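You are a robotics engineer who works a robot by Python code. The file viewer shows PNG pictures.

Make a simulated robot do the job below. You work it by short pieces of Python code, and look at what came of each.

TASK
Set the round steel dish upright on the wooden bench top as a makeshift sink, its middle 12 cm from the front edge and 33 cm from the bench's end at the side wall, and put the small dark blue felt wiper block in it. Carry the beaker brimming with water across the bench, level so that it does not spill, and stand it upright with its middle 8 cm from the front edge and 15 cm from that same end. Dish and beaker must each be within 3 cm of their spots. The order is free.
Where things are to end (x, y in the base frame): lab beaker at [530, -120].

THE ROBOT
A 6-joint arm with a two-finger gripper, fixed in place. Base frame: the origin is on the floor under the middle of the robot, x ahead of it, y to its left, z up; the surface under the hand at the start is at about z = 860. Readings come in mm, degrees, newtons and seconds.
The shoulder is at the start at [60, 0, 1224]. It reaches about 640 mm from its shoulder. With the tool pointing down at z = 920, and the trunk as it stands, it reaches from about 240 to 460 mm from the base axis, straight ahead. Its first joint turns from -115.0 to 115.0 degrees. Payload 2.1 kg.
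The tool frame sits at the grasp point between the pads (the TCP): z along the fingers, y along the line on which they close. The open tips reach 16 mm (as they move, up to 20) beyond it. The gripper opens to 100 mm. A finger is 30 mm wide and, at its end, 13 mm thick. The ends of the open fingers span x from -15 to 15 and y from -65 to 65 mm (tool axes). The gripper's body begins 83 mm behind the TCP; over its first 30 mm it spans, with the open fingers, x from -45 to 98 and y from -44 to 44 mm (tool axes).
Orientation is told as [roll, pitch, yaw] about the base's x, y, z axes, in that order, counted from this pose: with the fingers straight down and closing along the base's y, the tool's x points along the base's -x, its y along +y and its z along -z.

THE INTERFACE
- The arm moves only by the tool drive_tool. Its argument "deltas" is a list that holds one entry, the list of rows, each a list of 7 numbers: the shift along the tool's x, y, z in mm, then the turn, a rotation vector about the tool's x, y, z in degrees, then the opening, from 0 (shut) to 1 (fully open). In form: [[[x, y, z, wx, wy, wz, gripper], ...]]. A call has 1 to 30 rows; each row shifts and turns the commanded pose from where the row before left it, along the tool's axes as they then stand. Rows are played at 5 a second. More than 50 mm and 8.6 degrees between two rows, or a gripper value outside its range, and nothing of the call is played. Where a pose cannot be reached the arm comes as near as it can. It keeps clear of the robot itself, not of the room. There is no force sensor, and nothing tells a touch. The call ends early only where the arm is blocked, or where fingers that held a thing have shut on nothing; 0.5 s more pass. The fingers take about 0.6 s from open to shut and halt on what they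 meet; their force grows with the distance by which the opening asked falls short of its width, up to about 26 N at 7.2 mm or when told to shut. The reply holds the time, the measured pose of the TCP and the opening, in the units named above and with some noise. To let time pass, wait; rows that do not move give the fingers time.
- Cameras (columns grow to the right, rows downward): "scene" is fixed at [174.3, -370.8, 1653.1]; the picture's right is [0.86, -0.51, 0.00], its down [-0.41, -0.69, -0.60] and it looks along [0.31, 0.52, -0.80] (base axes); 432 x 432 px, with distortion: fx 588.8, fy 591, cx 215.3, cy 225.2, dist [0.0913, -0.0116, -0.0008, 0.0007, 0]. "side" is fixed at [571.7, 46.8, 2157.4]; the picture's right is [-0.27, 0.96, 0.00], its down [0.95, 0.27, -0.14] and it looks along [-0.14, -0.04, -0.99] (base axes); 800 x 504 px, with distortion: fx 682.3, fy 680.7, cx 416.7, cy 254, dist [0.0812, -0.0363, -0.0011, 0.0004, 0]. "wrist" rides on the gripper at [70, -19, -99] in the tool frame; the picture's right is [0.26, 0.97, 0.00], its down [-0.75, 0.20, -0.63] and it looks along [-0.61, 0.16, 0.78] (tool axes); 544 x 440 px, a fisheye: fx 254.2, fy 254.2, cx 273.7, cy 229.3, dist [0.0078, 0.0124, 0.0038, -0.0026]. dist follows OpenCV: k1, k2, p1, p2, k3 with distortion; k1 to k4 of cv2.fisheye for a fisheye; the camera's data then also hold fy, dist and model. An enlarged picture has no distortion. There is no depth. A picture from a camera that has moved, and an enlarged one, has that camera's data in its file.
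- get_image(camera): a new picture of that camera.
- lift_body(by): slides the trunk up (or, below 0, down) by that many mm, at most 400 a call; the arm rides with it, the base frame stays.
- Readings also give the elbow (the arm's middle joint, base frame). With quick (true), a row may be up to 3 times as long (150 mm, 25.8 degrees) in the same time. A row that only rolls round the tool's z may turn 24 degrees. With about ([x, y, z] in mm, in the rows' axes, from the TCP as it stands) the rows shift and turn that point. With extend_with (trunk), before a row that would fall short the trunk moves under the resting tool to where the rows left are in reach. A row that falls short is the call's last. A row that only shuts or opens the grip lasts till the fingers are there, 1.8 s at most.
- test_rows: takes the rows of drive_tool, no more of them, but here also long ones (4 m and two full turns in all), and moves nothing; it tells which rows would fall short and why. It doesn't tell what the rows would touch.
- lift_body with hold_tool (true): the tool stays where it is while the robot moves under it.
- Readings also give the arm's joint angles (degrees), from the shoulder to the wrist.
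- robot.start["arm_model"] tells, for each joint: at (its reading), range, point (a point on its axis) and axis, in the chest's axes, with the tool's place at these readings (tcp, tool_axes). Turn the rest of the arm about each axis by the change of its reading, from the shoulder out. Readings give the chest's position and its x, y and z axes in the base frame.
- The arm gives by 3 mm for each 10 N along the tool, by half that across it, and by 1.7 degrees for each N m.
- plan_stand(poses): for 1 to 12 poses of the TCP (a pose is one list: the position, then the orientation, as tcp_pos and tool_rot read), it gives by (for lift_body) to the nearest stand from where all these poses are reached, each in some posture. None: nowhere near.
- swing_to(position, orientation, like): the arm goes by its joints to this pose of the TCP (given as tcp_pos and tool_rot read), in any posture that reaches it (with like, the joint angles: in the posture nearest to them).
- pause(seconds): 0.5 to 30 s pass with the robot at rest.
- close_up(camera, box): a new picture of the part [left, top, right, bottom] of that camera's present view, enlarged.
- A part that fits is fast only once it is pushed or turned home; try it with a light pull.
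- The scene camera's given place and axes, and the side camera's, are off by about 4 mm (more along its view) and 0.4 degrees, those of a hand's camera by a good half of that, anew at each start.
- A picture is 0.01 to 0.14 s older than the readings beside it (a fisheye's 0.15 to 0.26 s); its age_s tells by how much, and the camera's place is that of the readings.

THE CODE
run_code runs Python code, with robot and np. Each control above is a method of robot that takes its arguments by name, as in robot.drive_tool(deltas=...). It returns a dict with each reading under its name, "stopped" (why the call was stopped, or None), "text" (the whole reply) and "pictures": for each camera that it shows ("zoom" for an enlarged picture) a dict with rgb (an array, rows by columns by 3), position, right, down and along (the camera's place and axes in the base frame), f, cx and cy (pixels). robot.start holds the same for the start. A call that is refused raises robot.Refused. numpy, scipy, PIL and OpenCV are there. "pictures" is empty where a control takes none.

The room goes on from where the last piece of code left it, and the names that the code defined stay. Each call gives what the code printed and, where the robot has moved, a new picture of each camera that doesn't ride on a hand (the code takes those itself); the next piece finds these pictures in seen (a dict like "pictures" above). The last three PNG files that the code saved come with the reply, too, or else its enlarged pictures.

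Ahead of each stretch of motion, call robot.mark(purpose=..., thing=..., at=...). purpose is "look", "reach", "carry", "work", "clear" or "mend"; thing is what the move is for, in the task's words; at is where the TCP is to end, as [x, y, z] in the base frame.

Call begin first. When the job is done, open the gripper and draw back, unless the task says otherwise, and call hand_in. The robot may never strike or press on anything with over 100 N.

Request:
begin()

```text
The code runs in /workdir/runs/start0.
t: 0.0
tcp_pos: [342.3, 161.0, 1120.3]
tool_rot: [-0.1, -0.1, 0.1]
grip_width: 100.1
joint angles: [-29.6, 28.6, 0.0, 87.3, 0.0, 64.1, 29.5]
elbow: [177.4, 65.4, 1403.1]
trunk travel left (down, up): [-859.0, 131.0]
chest position: [0.8, 1.7, 1223.4]
chest axes: [[1.0, 0.0004, 0.0], [-0.0004, 1.0, -0.0002], [0.0, 0.0002, 1.0]]
at 0 s; pictures: scene, side
```

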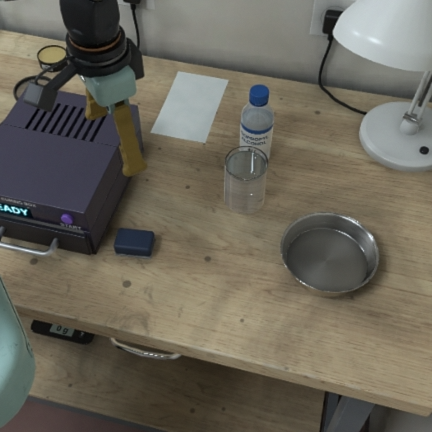

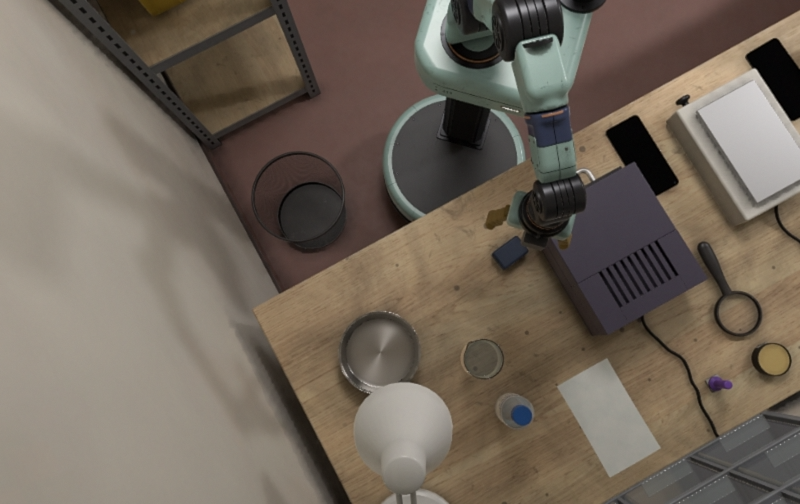

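```python
import numpy as np, cv2
from PIL import Image
s=robot.start
for k,v in s.items():
    if k not in('pictures',): print(k, v)
for k,v in s['pictures'].items():
    print(k,{a:(b if a!='rgb' else b.shape) for a,b in v.items()})
Image.fromarray(s['pictures']['side']['rgb']).resize((1600,1008),Image.LANCZOS).save('side0.png')
Image.fromarray(s['pictures']['scene']['rgb']).resize((1296,1296),Image.LANCZOS).save('scene0.png')
w=robot.get_image(camera='wrist')
print(w['text'])
Image.fromarray(w['pictures']['wrist']['rgb']).resize((1088,880),Image.LANCZOS).save('wrist0.png')
```

```text
stopped None
text t: 0.0
tcp_pos: [342.3, 161.0, 1120.3]
tool_rot: [-0.1, -0.1, 0.1]
grip_width: 100.1
joint angles: [-29.6, 28.6, 0.0, 87.3, 0.0, 64.1, 29.5]
elbow: [177.4, 65.4, 1403.1]
trunk travel left (down, up): [-859.0, 131.0]
chest position: [0.8, 1.7, 1223.4]
chest axes: [[1.0, 0.0004, 0.0], [-0.0004, 1.0, -0.0002], [0.0, 0.0002, 1.0]]
t 0.0
tcp_pos [342.3, 161.0, 1120.3]
tool_rot [-0.1, -0.1, 0.1]
grip_width 100.1
joint angles [-29.6, 28.6, 0.0, 87.3, 0.0, 64.1, 29.5]
elbow [177.4, 65.4, 1403.1]
trunk travel left (down, up) [-859.0, 131.0]
chest position [0.8, 1.7, 1223.4]
chest axes [[1.0, 0.0004, 0.0], [-0.0004, 1.0, -0.0002], [0.0, 0.0002, 1.0]]
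arm_model {'at': [-29.56, 28.57, 0.0, 87.34, 0.0, 64.1, 29.54], 'range': [[-112.0, 112.0], [-18.0, 155.0], [0.0, 0.0], [2.0, 147.0], [-164.0, 164.0], [-115.0, 115.0], [-172.0, 172.0]], 'point': [[60.0, -0.3, -100.0], [60.0, -0.3, 0.0], [87.2, 15.2, 57.6], [173.7, 64.2, 177.5], [235.6, 99.3, 176.3], [342.8, 160.1, 116.5], [342.8, 160.2, 46.5]], 'axis': [[0.0, 0.0002, -1.0], [-0.4934, 0.8698, 0.0002], [0.0, 0.0, 0.0], [-0.4934, 0.8698, 0.0002], [0.7824, 0.4439, -0.4368], [-0.4934, 0.8698, 0.0001], [0.0, 0.0002, -1.0]], 'slides': [False, False, False, False, False, False, False], 'tcp': [342.8, 160.2, -103.5], 'tool_axes': [[-1.0, -0.0005, 0.0], [-0.0005, 1.0, 0.0002], [0.0, 0.0002, -1.0]]}
scene {'position': array([ 174.3, -370.8, 1653.1]), 'right': array([ 0.8602, -0.51  ,  0.    ]), 'down': array([-0.4067, -0.686 , -0.6034]), 'along': array([ 0.3077,  0.519 , -0.7974]), 'f': 588.8, 'cx': 215.3, 'cy': 225.2, 'fy': 591.0, 'dist': array([ 0.0913, -0.0116, -0.0008,  0.0007,  0.    ]), 'model': 'radial', 'age_s': 0.074, 'rgb': (432, 432, 3)}
wrist {'position': array([ 272.8,  141.2, 1218.1]), 'right': array([-2.586e-01,  9.659e-01, -4.000e-04]), 'down': array([0.7518, 0.2015, 0.6278]), 'along': array([ 0.6065,  0.1621, -0.7784]), 'f': 254.2, 'cx': 273.7, 'cy': 229.3, 'fy': 254.2, 'dist': array([ 0.0078,  0.0124,  0.0038, -0.0026]), 'model': 'fisheye', 'age_s': 0.208, 'rgb': (440, 544, 3)}
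side {'position': array([ 571.7,   46.8, 2157.4]), 'right': array([-0.2723,  0.9622,  0.    ]), 'down': array([ 0.9521,  0.2695, -0.1445]), 'along': array([-0.139 , -0.0394, -0.9895]), 'f': 682.3, 'cx': 416.7, 'cy': 254.0, 'fy': 680.7, 'dist': array([ 0.0812, -0.0363, -0.0011,  0.0004,  0.    ]), 'model': 'radial', 'age_s': 0.078, 'rgb': (504, 800, 3)}
taken
at 0 s; pictures: side0.png, scene0.png, wrist0.png
```

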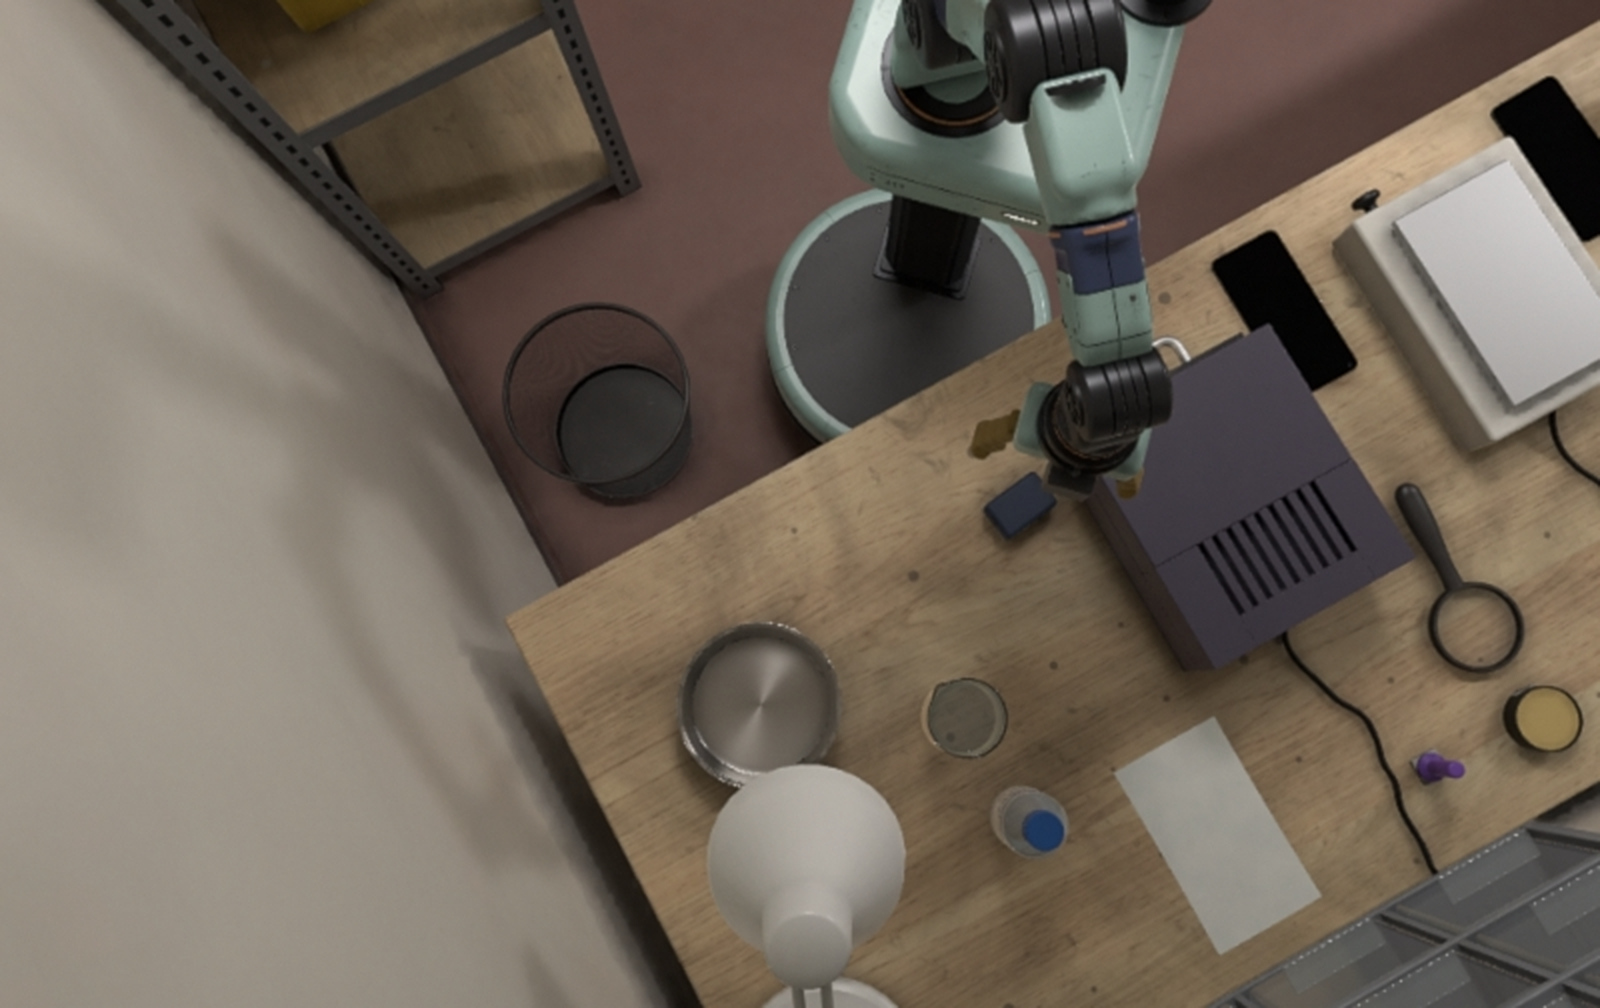

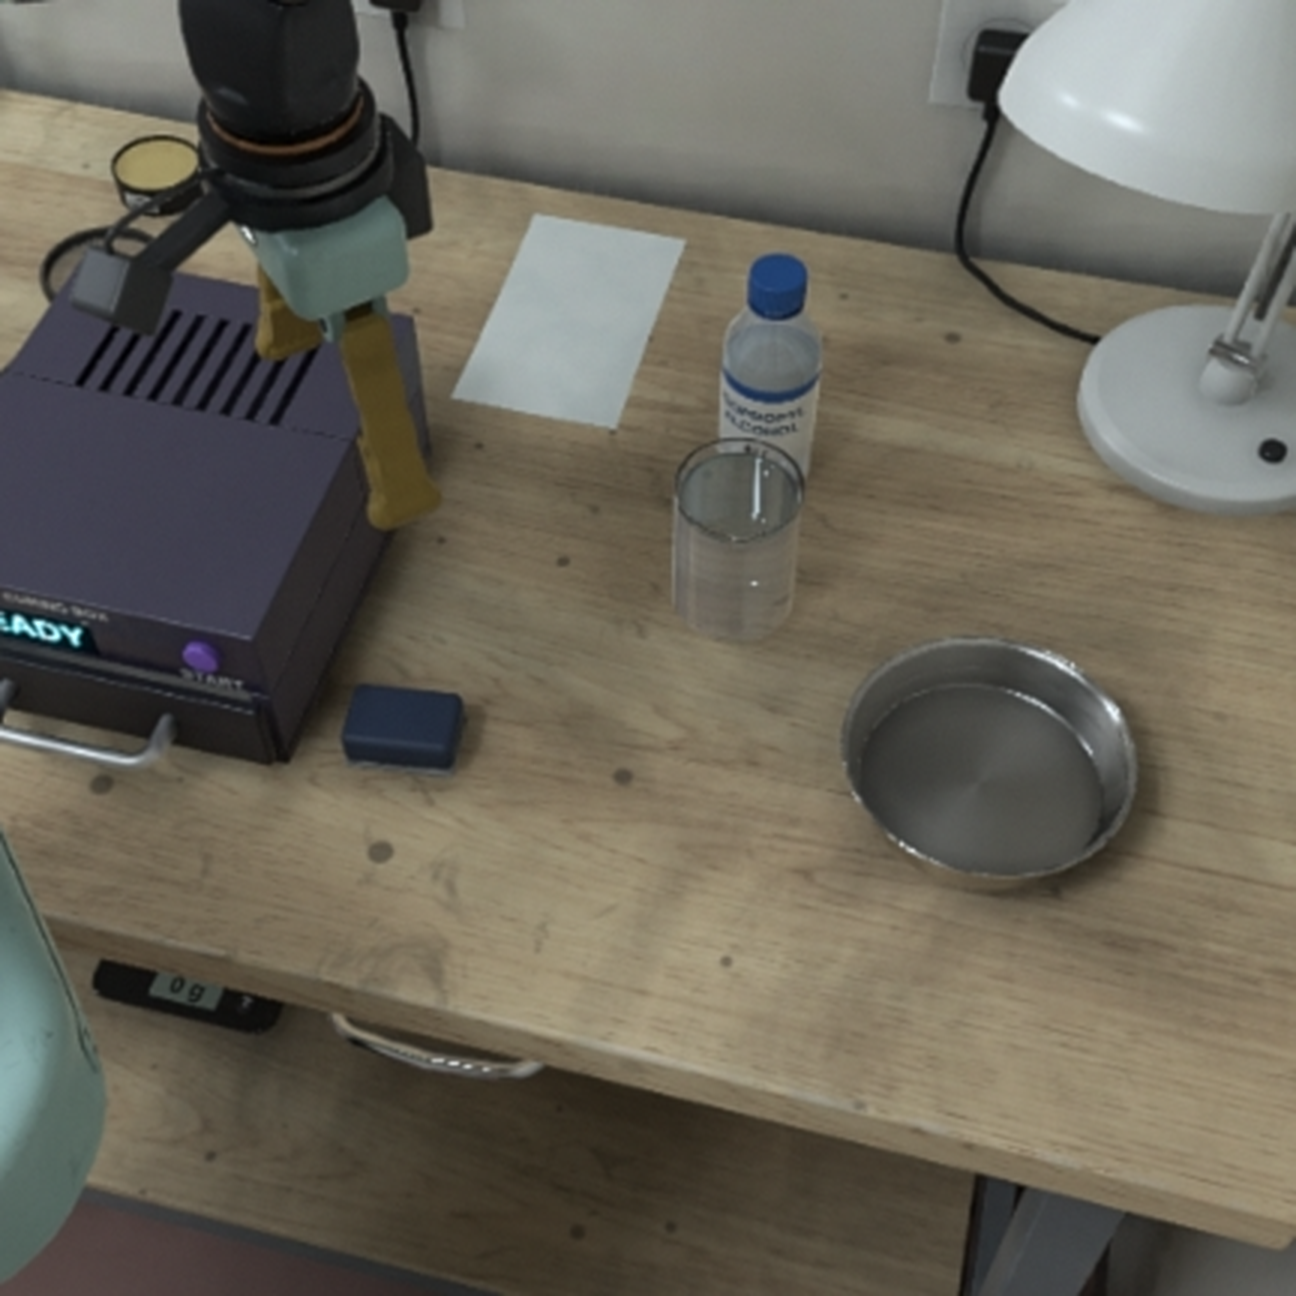

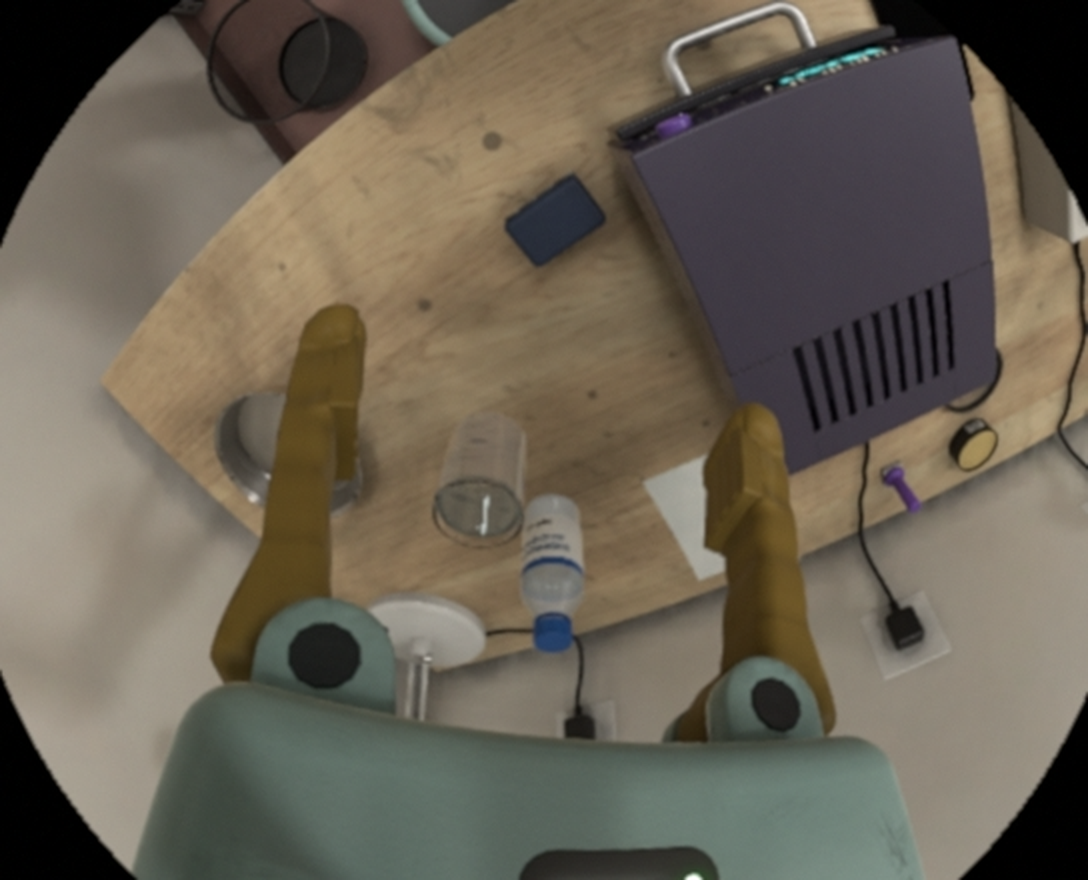

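```python
from scipy.spatial.transform import Rotation as Rot
from scipy.optimize import least_squares
def Kof(c): return np.array([[c['f'],0,c['cx']],[0,c.get('fy',c['f']),c['cy']],[0,0,1.]])
def Rof(c): return np.array([c['right'],c['down'],c['along']],float)
def ray(c,uv):
    p=np.array(uv,float).reshape(-1,1,2)
    K=Kof(c)
    if c.get('model')=='fisheye': n=cv2.fisheye.undistortPoints(p,K,np.array(c['dist'],float))
    else: n=cv2.undistortPoints(p,K,np.array(c.get('dist',np.zeros(5)),float))
    n=n.reshape(-1,2); d=np.c_[n,np.ones(len(n))]@Rof(c)
    return d/np.linalg.norm(d,axis=1,keepdims=True)
def onz(c,uv,z):
    d=ray(c,uv); o=np.array(c['position'],float)
    return (o+d*((z-o[2])/d[:,2:3])).squeeze()
def proj(c,P):
    P=np.array(P,float).reshape(-1,3); q=(P-np.array(c['position']))@Rof(c).T
    K=Kof(c)
    if c.get('model')=='fisheye': u,_=cv2.fisheye.projectPoints(q.reshape(-1,1,3),np.zeros(3),np.zeros(3),K,np.array(c['dist'],float))
    else: u,_=cv2.projectPoints(q.reshape(-1,1,3),np.zeros(3),np.zeros(3),K,np.array(c.get('dist',np.zeros(5)),float))
    return u.reshape(-1,2).squeeze()
def tri(*obs):
    A=np.zeros((3,3));b=np.zeros(3)
    for c,uv in obs:
        d=ray(c,uv)[0];M=np.eye(3)-np.outer(d,d);A+=M;b+=M@np.array(c['position'])
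    P=np.linalg.solve(A,b)
    e=[np.linalg.norm(np.cross(P-np.array(c['position']),ray(c,uv)[0])) for c,uv in obs]
    return P.round(1),np.round(e,1)
np.set_printoptions(precision=2,suppress=True)
S0=s['pictures']['side'];C0=s['pictures']['scene'];W0=w['pictures']['wrist']
def zoom(cam,box,name):
    z=robot.close_up(camera=cam,box=box)['pictures']['zoom']
    Image.fromarray(z['rgb']).save(name)
    print(name,{a:(b if a!='rgb' else b.shape) for a,b in z.items()})
    return z
zs1=zoom('side',[240,200,560,460],'zs1.png')
zc1=zoom('scene',[205,130,295,220],'zc1.png')
zc2=zoom('scene',[270,195,390,315],'zc2.png')
```

```text
zs1.png {'position': array([ 571.7,   46.8, 2157.4]), 'right': array([-0.27,  0.96,  0.  ]), 'down': array([ 0.95,  0.27, -0.14]), 'along': array([-0.14, -0.04, -0.99]), 'f': 1330.2, 'cx': 432.1, 'cy': 105.4, 'age_s': 0.078, 'rgb': (506, 800, 3)}
zc1.png {'position': array([ 174.3, -370.8, 1653.1]), 'right': array([ 0.86, -0.51,  0.  ]), 'down': array([-0.41, -0.69, -0.6 ]), 'along': array([ 0.31,  0.52, -0.8 ]), 'f': 2829.8, 'cx': 49.5, 'cy': 455.6, 'age_s': 0.074, 'rgb': (432, 432, 3)}
zc2.png {'position': array([ 174.3, -370.8, 1653.1]), 'right': array([ 0.86, -0.51,  0.  ]), 'down': array([-0.41, -0.69, -0.6 ]), 'along': array([ 0.31,  0.52, -0.8 ]), 'f': 2132.0, 'cx': -196.5, 'cy': 108.8, 'age_s': 0.074, 'rgb': (432, 432, 3)}
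at 0 s; pictures: zs1.png, zc1.png, zc2.png
```

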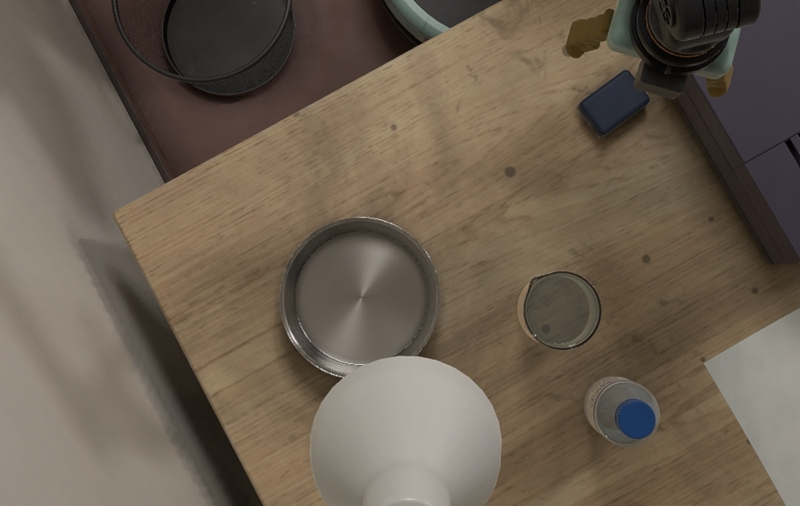

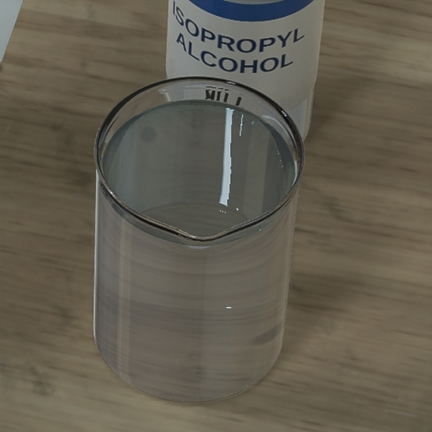

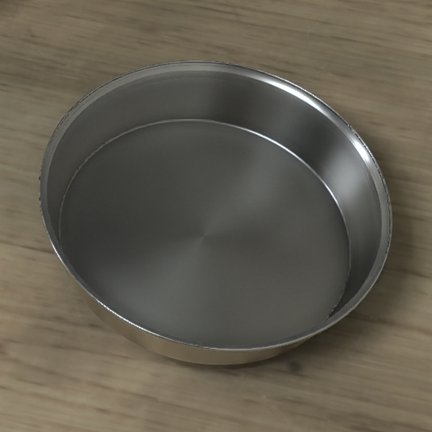

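```python
def sp(u,v): return ((u+.5)/2-.5,(v+.5)/2-.5)
def cp(u,v): return ((u+.5)/3-.5,(v+.5)/3-.5)
marks={'k1':((913,576),(623,776),(424,304)),'k2':((794,530),(726,961),(282,267)),'k3':((1053,665),(562,561),(592,394)),'k4':((1122,625),(441,540),(672,354)),
'paperA':((1115,772),(615,429),(644,482))}
for k,(a,b,c) in marks.items():
    print(k,tri((S0,sp(*a)),(C0,cp(*b))),tri((S0,sp(*a)),(C0,cp(*b)),(W0,sp(*c))),tri((S0,sp(*a)),(W0,sp(*c))))
    print('   ',onz(S0,sp(*a),860),onz(C0,cp(*b),860),onz(W0,sp(*c),860))
print('corner',onz(zs1,(114,214),860),onz(W0,sp(103,384),860))
print('front',onz(zs1,[(164,184),(420,43),(499,0)],860),onz(S0,sp(1590,25),860))
print('end',onz(zs1,[(261,505)],860),onz(S0,sp(701,1005),860))
print('bottle cap',tri((zs1,(636,419)),(C0,cp(778,273))))
zs2=zoom('side',[440,330,540,393],'zs2.png')
zs3=zoom('side',[310,305,450,400],'zs3.png')
zs4=zoom('side',[460,215,580,290],'zs4.png')
```

```text
k1 (array([431.9,  86. , 872.6]), array([1.4, 1.4])) (array([430.8,  87.2, 867.4]), array([2.5, 2.8, 3.2])) (array([431.5,  85.7, 857.6]), array([0.2, 0.2]))
    [431.65  85.47 860.  ] [435.03  94.29 860.  ] [430.48  86.26 860.  ]
k2 (array([420.5, -34.3, 872.8]), array([1.2, 1.2])) (array([420.4, -32.4, 865. ]), array([3.3, 2.4, 2.5])) (array([420.6, -35. , 857.7]), array([1.5, 1.5]))
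    [419.95 -35.98 860.  ] [423.61 -27.98 860.  ] [420.47 -32.63 860.  ]
k3 (array([476.8, 233.5, 873. ]), array([1.5, 1.5])) (array([475.6, 233.9, 867.8]), array([2. , 3.8, 4.4])) (array([476.9, 234.3, 857.6]), array([0.5, 0.5]))
    [477.02 234.46 860.  ] [480.7  244.56 860.  ] [475.66 233.09 860.  ]
k4 (array([423.5, 285.8, 871.2]), array([0.6, 0.6])) (array([422.3, 285. , 867.6]), array([1.7, 3.5, 4.9])) (array([423. , 286.6, 856.7]), array([1.7, 1.7]))
    [422.7  287.53 860.  ] [426.56 295.68 860.  ] [422.04 283.58 860.  ]
paperA (array([556.7, 311.9, 872. ]), array([0.6, 0.6])) (array([556.4, 313.1, 864.8]), array([0.7, 4.6, 4.8])) (array([557.3, 313.6, 857.1]), array([1., 1.]))
    [557.06 313.96 860.  ] [562.18 322.77 860.  ] [555.18 311.28 860.  ]
corner [ 576.69 -273.88  860.  ] [ 574.97 -262.83  860.  ]
front [[ 535.48 -235.82  860.  ]
 [ 332.5   -33.46  860.  ]
 [ 269.07   30.4   860.  ]] [-276.17  579.67  860.  ]
end [800.36 -56.46 860.  ] [859.76   3.36 860.  ]
bottle cap (array([ 619.3,  238.5, 1019.7]), array([1.4, 1.4]))
zs2.png {'position': array([ 571.7,   46.8, 2157.4]), 'right': array([-0.27,  0.96,  0.  ]), 'down': array([ 0.95,  0.27, -0.14]), 'along': array([-0.14, -0.04, -0.99]), 'f': 5474.5, 'cx': -186.0, 'cy': -609.3, 'age_s': 0.078, 'rgb': (506, 800, 3)}
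zs3.png {'position': array([ 571.7,   46.8, 2157.4]), 'right': array([-0.27,  0.96,  0.  ]), 'down': array([ 0.95,  0.27, -0.14]), 'along': array([-0.14, -0.04, -0.99]), 'f': 3635.5, 'cx': 595.0, 'cy': -271.9, 'age_s': 0.078, 'rgb': (506, 800, 3)}
zs4.png {'position': array([ 571.7,   46.8, 2157.4]), 'right': array([-0.27,  0.96,  0.  ]), 'down': array([ 0.95,  0.27, -0.14]), 'along': array([-0.14, -0.04, -0.99]), 'f': 4577.4, 'cx': -290.2, 'cy': 262.9, 'age_s': 0.078, 'rgb': (506, 800, 3)}
at 0 s; pictures: zs2.png, zs3.png, zs4.png
```

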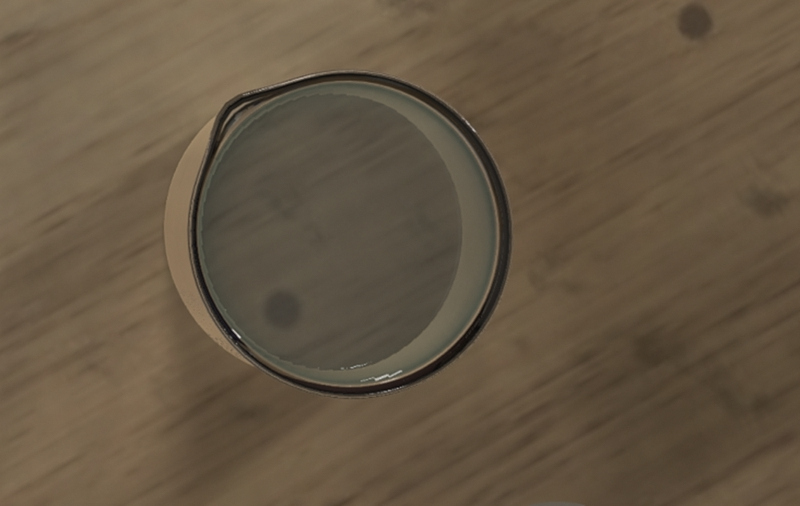

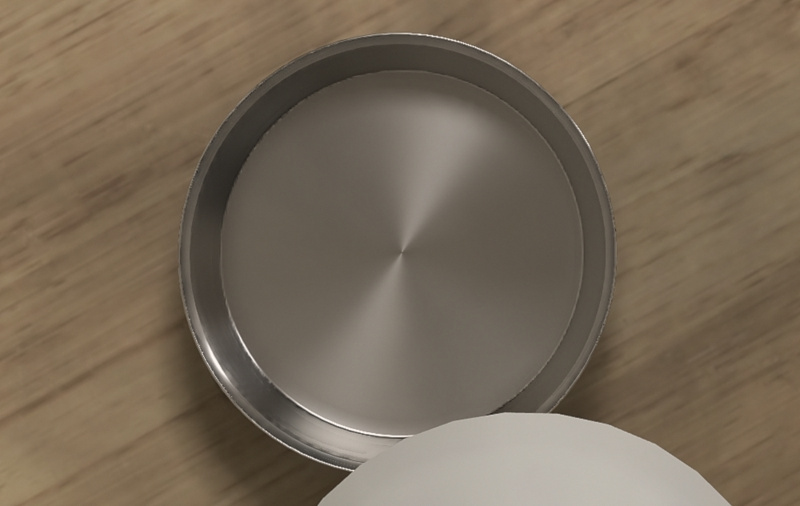

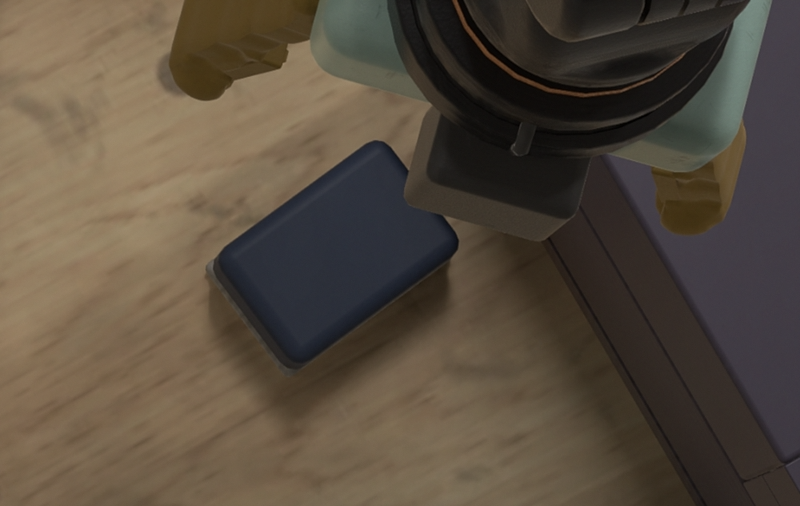

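```python
def zoomq(cam,box): return robot.close_up(camera=cam,box=[int(b) for b in box])['pictures']['zoom']
def ortho(c,x0,x1,y0,y1,z,res=1.0):
    xs=np.arange(x0,x1,res);ys=np.arange(y0,y1,res)
    X,Y=np.meshgrid(xs,ys,indexing='ij')
    uv=proj(c,np.c_[X.ravel(),Y.ravel(),np.full(X.size,z)]).reshape(X.shape+(2,)).astype(np.float32)
    return cv2.remap(c['rgb'],uv[...,0],uv[...,1],cv2.INTER_CUBIC)
pts={'k1':(431,86),'k2':(420,-35),'k3':(477,234),'k4':(423,287),'paperA':(557,314)}
pts['k5']=onz(W0,sp(491,141),860)[:2]
pts['paperB']=onz(S0,sp(1214,717),860)[:2]
pts['paperC']=onz(S0,sp(1221,955),860)[:2]
pts['paperD']=onz(S0,sp(1321,896),860)[:2]
pts['corner']=(576,-272)
pts['k6']=onz(S0,sp(1164,298),860)[:2]
rows=[];Z={}
for cn,c in (('side',S0),('scene',C0),('wrist',W0)):
    r=[]
    for k,p in pts.items():
        uv=proj(c,[p[0],p[1],860]);H,Wd=c['rgb'].shape[:2]
        if not(0<uv[0]<Wd and 0<uv[1]<H): r.append(np.zeros((160,160,3),np.uint8));continue
        h=36
        box=[max(0,uv[0]-h),max(0,uv[1]-h),min(Wd,uv[0]+h),min(H,uv[1]+h)]
        z=zoomq(cn,box);Z[cn,k]=z
        r.append(ortho(z,p[0]-20,p[0]+19.9,p[1]-20,p[1]+19.9,860,.25))
    rows.append(np.hstack(r))
im=np.vstack(rows).copy()
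for i in range(len(pts)):
    for j in range(3):
        cv2.rectangle(im,(i*160,j*160),(i*160+160,j*160+160),(255,255,255),1)
Image.fromarray(im).save('m.png');print(pts)
print({a:(b if a!='rgb' else b.shape) for a,b in Z['wrist','k1'].items()})
```

```text
{'k1': (431, 86), 'k2': (420, -35), 'k3': (477, 234), 'k4': (423, 287), 'paperA': (557, 314), 'k5': array([301.21, 109.84]), 'paperB': array([482.62, 389.97]), 'paperC': array([688.34, 443.95]), 'paperD': array([612.67, 518.74]), 'corner': (576, -272), 'k6': array([101.56, 248.49])}
{'position': array([ 272.8,  141.2, 1218.1]), 'right': array([-0.26,  0.97, -0.  ]), 'down': array([0.75, 0.2 , 0.63]), 'along': array([ 0.61,  0.16, -0.78]), 'f': 1603.7, 'cx': 708.5, 'cy': 807.4, 'age_s': 0.208, 'rgb': (544, 544, 3)}
at 0 s; pictures: m.png
```

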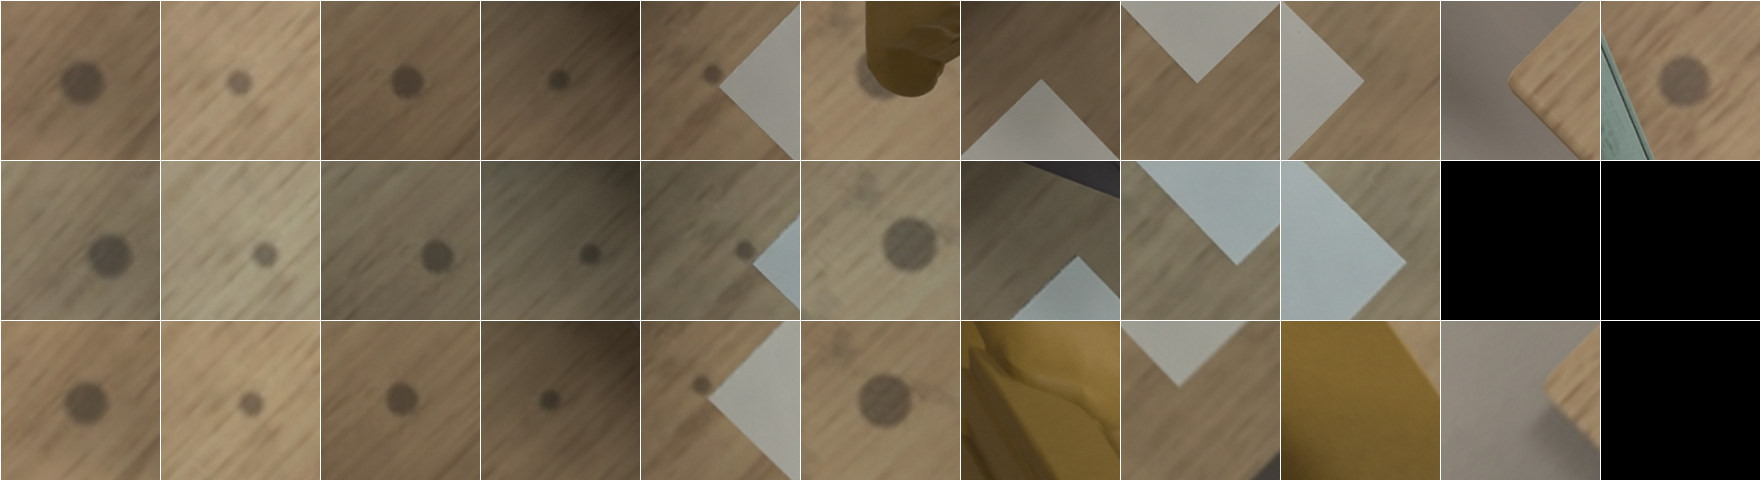

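```python
names=list(pts)
M={'side':dict(k1=(82,83),k2=(239,82),k3=(407,81),k4=(559,79),paperA=(719,86),paperB=(1041,79),paperC=(1197,83),paperD=(1364,81),corner=(1507,81)),
'scene':dict(k1=(110,256),k2=(265,254),k3=(437,256),k4=(590,254),paperA=(753,263),k5=(909,244),paperB=(1078,255),paperC=(1237,265),paperD=(1407,262)),
'wrist':dict(k1=(86,403),k2=(251,404),k3=(402,399),k4=(549,400),paperA=(708,398),k5=(885,401),paperC=(1179,387),corner=(1543,387))}
cams={'side':S0,'scene':C0,'wrist':W0}
obs=[]
for cn in M:
    for k,(u,v) in M[cn].items():
        P=np.array([pts[k][0]-20+(v%160)*.25,pts[k][1]-20+(u%160)*.25,860])
        obs.append((cn,cams[cn],k,proj(cams[cn],P)))
def corr(c,d):
    c=dict(c);R=Rof(c); U,_,Vt=np.linalg.svd(R);R=U@Vt
    c['position']=np.array(c['position'])+d[:3]@R
    R=Rot.from_rotvec(np.radians(d[3:])).as_matrix()@R
    c['right'],c['down'],c['along']=R
    return c
def BA(obs,zsig=4):
    ks=sorted({o[2] for o in obs});cn=['side','scene','wrist']
    x0=np.r_[np.zeros(18),860,np.concatenate([pts[k] for k in ks])]
    def f(x):
        r=[]
        for n,c,k,uv in obs:
            i=cn.index(n);j=ks.index(k)
            r+=list((proj(corr(c,x[6*i:6*i+6]),[x[19+2*j],x[20+2*j],x[18]])-uv)/(0.6 if k=='corner' else 0.2))
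        r+=list(x[:6]/[3,3,6,.3,.3,.3])+list(x[6:12]/[3,3,6,.3,.3,.3])+list(x[12:18]/[2,2,3,.2,.2,.2])+[(x[18]-860)/zsig]
        return np.array(r)
    o=least_squares(f,x0)
    sd=np.sqrt(np.diag(np.linalg.inv(o.jac.T@o.jac)))
    print('cost',o.cost,'z',o.x[18],sd[18]);print(o.x[:18].reshape(3,6))
    for j,k in enumerate(ks):print(k,o.x[19+2*j:21+2*j],sd[19+2*j:21+2*j])
    print(np.abs(o.fun).max())
    return {n:o.x[6*i:6*i+6] for i,n in enumerate(cn)},o.x[18],{k:o.x[19+2*j:21+2*j] for j,k in enumerate(ks)}
D,zb,PK=BA(obs)
cS=lambda c:corr(c,D['side']);cC=lambda c:corr(c,D['scene']);cW=lambda c:corr(c,D['wrist'])
def fitcirc(sets,x0,z=None):
    def f(x):
        zz=x[3] if z is None else z
        return np.concatenate([np.linalg.norm(np.atleast_2d(onz(c,uv,zz))[:,:2]-x[:2],axis=1)-x[2] for c,uv in sets])
    o=least_squares(f,x0);return o.x,np.abs(o.fun).max()
print('beaker rim',fitcirc([(cS(zs2),[(352,70),(513,232),(352,398),(190,235),(467,119),(467,348),(237,349)]),(cC(zc1),[(94,152),(198,76),(305,155),(130,94),(270,97),(272,213),(125,210)])],[550,125,35,960]))
print('beaker base',fitcirc([(cS(zs2),[(164,230),(185,152),(190,314)]),(cC(zc1),[(188,403),(120,377),(255,384)])],[550,125,35],zb+1))
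print('water',fitcirc([(cS(zs2),[(350,82),(497,232),(350,385),(198,235)]),(cC(zc1),[(198,100),(140,114),(260,119)])],[550,125,35,950]))
print('dish rim',fitcirc([(cS(zs3),[(400,33),(617,252),(179,255),(244,97),(553,99),(243,407),(345,469),(555,408)]),(cC(zc2),[(40,195),(195,61),(392,215),(230,350),(103,307),(330,105),(88,95),(340,320)])],[590,-20,75,900]))
print('dish floor',fitcirc([(cS(zs3),[(402,70),(583,252),(221,252),(395,436)]),(cC(zc2),[(190,120),(60,220),(351,255),(290,153)])],[590,-20,65,862]),tri((cS(zs3),(402,252)),(cC(zc2),(203,236))))
print('spout',tri((cS(zs2),(228,100)),(cC(zc1),(200,243))))
print('cap',tri((cS(zs1),(636,419)),(cC(C0),cp(778,273))))
zc3=zoom('scene',[100,210,170,280],'zc3.png')
zc4=zoom('scene',[280,0,432,180],'zc4.png')
zs5=zoom('side',[310,370,510,504],'zs5.png')
```

```text
cost 3.2811736478090623 z 857.087314309684 2.7471160755479564
[[-0.27  0.22  3.79  0.08 -0.01 -0.01]
 [ 1.07  0.98  0.48  0.36 -0.05  0.04]
 [ 0.68  0.81 -2.77  0.03  0.04  0.  ]]
corner [ 577.47 -274.29] [2.81 2.86]
k1 [433.32  86.9 ] [2.27 2.  ]
k2 [422.18 -34.75] [2.25 2.04]
k3 [478.93 236.  ] [2.42 2.23]
k4 [424.46 286.8 ] [2.36 2.33]
k5 [300.87 110.8 ] [2.16 1.95]
paperA [560.09 313.93] [2.67 2.49]
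paperB [483.95 390.5 ] [2.57 2.68]
paperC [690.7  443.41] [3.17 3.02]
paperD [614.54 519.92] [3.01 3.24]
1.197482285698626
beaker rim (array([550.25, 161.57,  35.4 , 951.73]), np.float64(0.6431541529262077))
beaker base (array([550.87, 160.88,  33.67]), np.float64(0.2347451660991169))
water (array([550.33, 161.83,  32.7 , 942.49]), np.float64(0.3404975265246364))
dish rim (array([589.47, -18.57,  74.8 , 898.45]), np.float64(1.3861741514778885))
dish floor (array([589.38, -18.72,  63.35, 869.07]), np.float64(0.5814420572988865)) (array([589.2, -18.4, 869.2]), array([0., 0.]))
spout (array([529.8, 128.7, 950. ]), array([0., 0.]))
cap (array([ 621.5,  239.4, 1008.7]), array([0.5, 0.5]))
zc3.png {'position': array([ 174.3, -370.8, 1653.1]), 'right': array([ 0.86, -0.51,  0.  ]), 'down': array([-0.41, -0.69, -0.6 ]), 'along': array([ 0.31,  0.52, -0.8 ]), 'f': 3647.8, 'cx': 712.1, 'cy': 93.8, 'age_s': 0.074, 'rgb': (432, 432, 3)}
zc4.png {'position': array([ 174.3, -370.8, 1653.1]), 'right': array([ 0.86, -0.51,  0.  ]), 'down': array([-0.41, -0.69, -0.6 ]), 'along': array([ 0.31,  0.52, -0.8 ]), 'f': 1439.8, 'cx': -113.1, 'cy': 540.5, 'age_s': 0.074, 'rgb': (432, 432, 3)}
zs5.png {'position': array([ 571.7,   46.8, 2157.4]), 'right': array([-0.27,  0.96,  0.  ]), 'down': array([ 0.95,  0.27, -0.14]), 'along': array([-0.14, -0.04, -0.99]), 'f': 2603.8, 'cx': 425.5, 'cy': -442.4, 'age_s': 0.078, 'rgb': (506, 800, 3)}
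at 0 s; pictures: zc3.png, zc4.png, zs5.png
```

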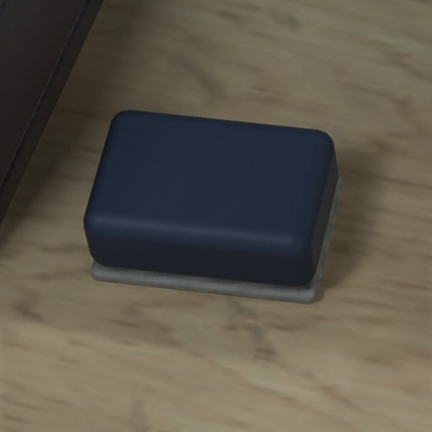

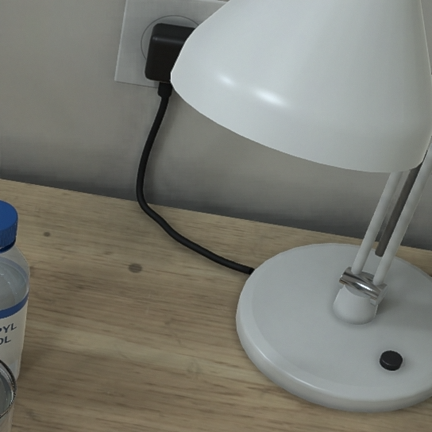

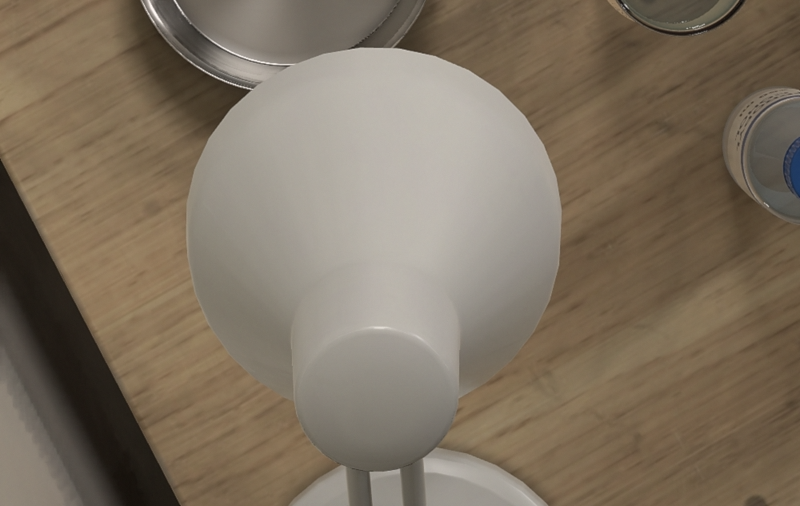

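```python
for z in (857,862,869): print(z,np.linalg.norm(onz(cC(zc2),[(215,365),(160,353),(270,358)],z)[:,:2]-[589.4,-18.6],axis=1))
# block
print('felt corners scene',onz(cC(zc3),[(92,279),(313,303),(342,181)],zb+1))
print('felt corners side',onz(cS(zs4),[(205,268),(289,378)],zb+2))
for a,b in (((218,258),(308,240)),((298,362),(330,135)),((380,142),(88,218)),((457,243),(120,113))):
    print(tri((cS(zs4),a),(cC(zc3),b)))
# lamp shade
def f(x):
    n=Rot.from_rotvec([x[4],x[5],0]).apply([0,0,1]);r=[]
    for c,uv in ((cS(zs5),[(187,225),(240,95),(375,47),(505,92),(561,215),(530,335),(225,345)]),(cC(zc4),[(171,78),(200,112),(250,142),(310,163),(380,172),(420,164)])):
        d=ray(c,uv);o=c['position'];P=o+d*(((x[:3]-o)@n)/(d@n))[:,None]
        r+=list(np.linalg.norm(P-x[:3],axis=1)-x[3])
    return r
o=least_squares(f,[660,50,1200,70,0,.3]);print('lamp',o.x,np.abs(o.fun).max())
# curing box
print('box top',tri((cS(S0),sp(1219,667)),(cC(C0),cp(414,316))), tri((cW(W0),sp(636,154)),(cC(C0),cp(251,641))))
print('box bottom',onz(cC(C0),[cp(288,762),cp(385,555)],zb),onz(cS(S0),sp(1186,670),zb))
# edges
F=np.vstack([onz(cS(zs1),[(164,184),(420,43),(499,0)],zb),onz(cS(S0),sp(1590,25),zb)])[:,:2]
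E=np.vstack([onz(cS(zs1),[(261,505)],zb),onz(cS(zs5),[(0,157),(179,505)],zb),[*PK['corner'],zb]])[:,:2]
print(F,E)
ub=F[-1]-F[0];ub/=np.linalg.norm(ub);vb=np.array([ub[1],-ub[0]])
print(ub,F@vb,E@ub)
v0=(F@vb).mean();u0=(E@ub).mean()
print('beaker spot',(u0+150)*ub+(v0+80)*vb,'dish spot',(u0+330)*ub+(v0+120)*vb)
zc5=zoom('scene',[0,20,160,190],'zc5.png')
zw1=zoom('wrist',[90,130,440,400],'zw1.png')
zc6=zoom('scene',[290,250,362,322],'zc6.png')
```

```text
857 [57.79 56.64 59.48]
862 [60.67 59.7  61.66]
869 [64.74 63.98 64.85]
felt corners scene [[307.58 168.53 858.09]
 [353.93 132.36 858.09]
 [378.27 163.24 858.09]]
felt corners side [[354.25 132.28 859.09]
 [378.32 163.43 859.09]]
(array([355.2, 133.1, 885.3]), array([0.3, 0.3]))
(array([376.5, 162.7, 880.7]), array([0., 0.]))
(array([310.4, 168.8, 883.6]), array([0., 0.]))
(array([332. , 197. , 881.2]), array([0.2, 0.2]))
lamp [ 678.05   57.4  1190.64   68.86   -0.07    0.27] 1.5514777900841068
box top (array([450.7, 354.1, 968.1]), array([1.8, 1.8])) (array([280.4, 186.8, 965.3]), array([0.7, 0.7]))
box bottom [[282.3  187.94 857.09]
 [390.87 294.11 857.09]] [448.94 355.25 857.09]
[[ 536.93 -235.15]
 [ 334.17  -32.9 ]
 [ 270.84   30.92]
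 [-273.49  579.58]] [[ 801.7   -56.04]
 [ 731.2  -123.46]
 [ 863.39    6.79]
 [ 577.47 -274.29]]
[-0.71  0.71] [214.84 213.72 213.82 214.84] [-605.11 -603.19 -604.07 -601.71]
beaker spot [ 528.49 -113.99] dish spot [429.91  41.84]
zc5.png {'position': array([ 174.3, -370.8, 1653.1]), 'right': array([ 0.86, -0.51,  0.  ]), 'down': array([-0.41, -0.69, -0.6 ]), 'along': array([ 0.31,  0.52, -0.8 ]), 'f': 1519.5, 'cx': 561.2, 'cy': 521.2, 'age_s': 0.074, 'rgb': (432, 432, 3)}
zw1.png {'position': array([ 272.8,  141.2, 1218.1]), 'right': array([-0.26,  0.97, -0.  ]), 'down': array([0.75, 0.2 , 0.63]), 'along': array([ 0.61,  0.16, -0.78]), 'f': 274.0, 'cx': 291.5, 'cy': 205.2, 'age_s': 0.208, 'rgb': (544, 544, 3)}
zc6.png {'position': array([ 174.3, -370.8, 1653.1]), 'right': array([ 0.86, -0.51,  0.  ]), 'down': array([-0.41, -0.69, -0.6 ]), 'along': array([ 0.31,  0.52, -0.8 ]), 'f': 3555.8, 'cx': -448.9, 'cy': -148.5, 'age_s': 0.074, 'rgb': (432, 432, 3)}
at 0 s; pictures: zc5.png, zw1.png, zc6.png
```

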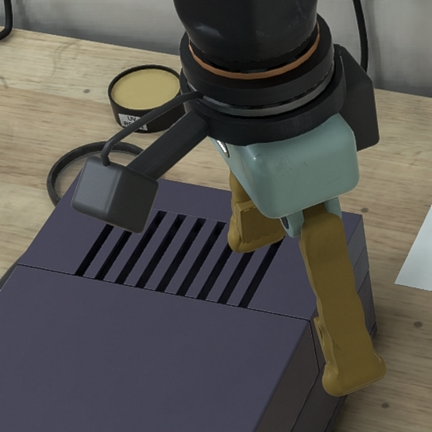

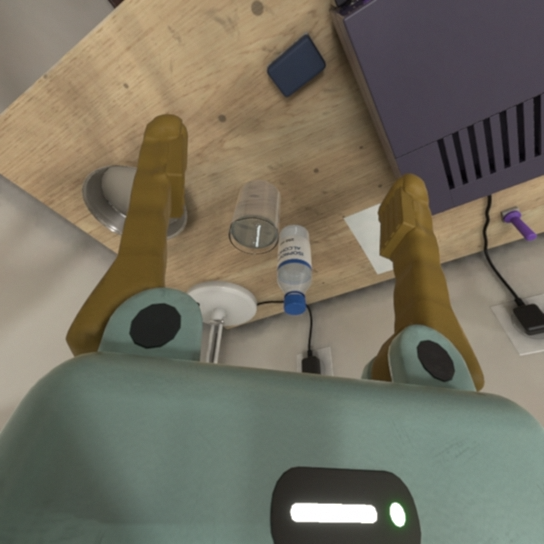

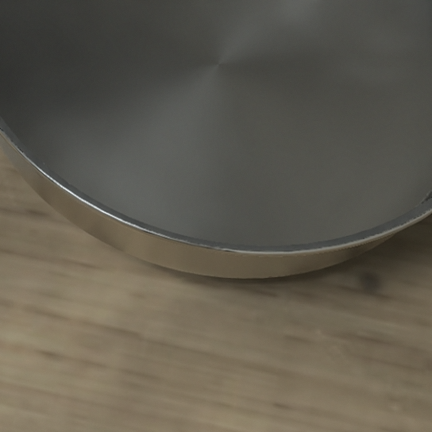

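```python
def circ(cx,cy,r,z,n=72):
    a=np.linspace(0,2*np.pi,n,endpoint=False);return np.c_[cx+r*np.cos(a),cy+r*np.sin(a),np.full(n,z)]
def over(c,sets,name,k=2,gain=1.5):
    im=np.clip(cv2.resize(c['rgb'],None,fx=k,fy=k,interpolation=cv2.INTER_CUBIC)*float(gain),0,255).astype(np.uint8)
    cols=[(255,0,0),(0,255,0),(0,160,255),(255,255,0),(255,0,255)]
    for i,P in enumerate(sets):
        for u,v in np.atleast_2d(proj(c,P)):
            if abs(u)<1e4 and abs(v)<1e4: cv2.circle(im,(int(round((u+.5)*k-.5)),int(round((v+.5)*k-.5))),1,cols[i%5],-1)
    Image.fromarray(im).save(name)
ds=[circ(589.4,-18.6,74.8,898.5),circ(589.4,-18.6,63.3,869),circ(589.4,-18.6,58,857)]
over(cC(zc6),[],'a.png',3,1.8)
over(cC(zc2),ds,'b.png',2)
zw2=zoomq('wrist',[100,185,195,265])
over(cW(zw2),ds,'c.png',2)
```

```text
at 0 s; pictures: a.png, b.png, c.png
```

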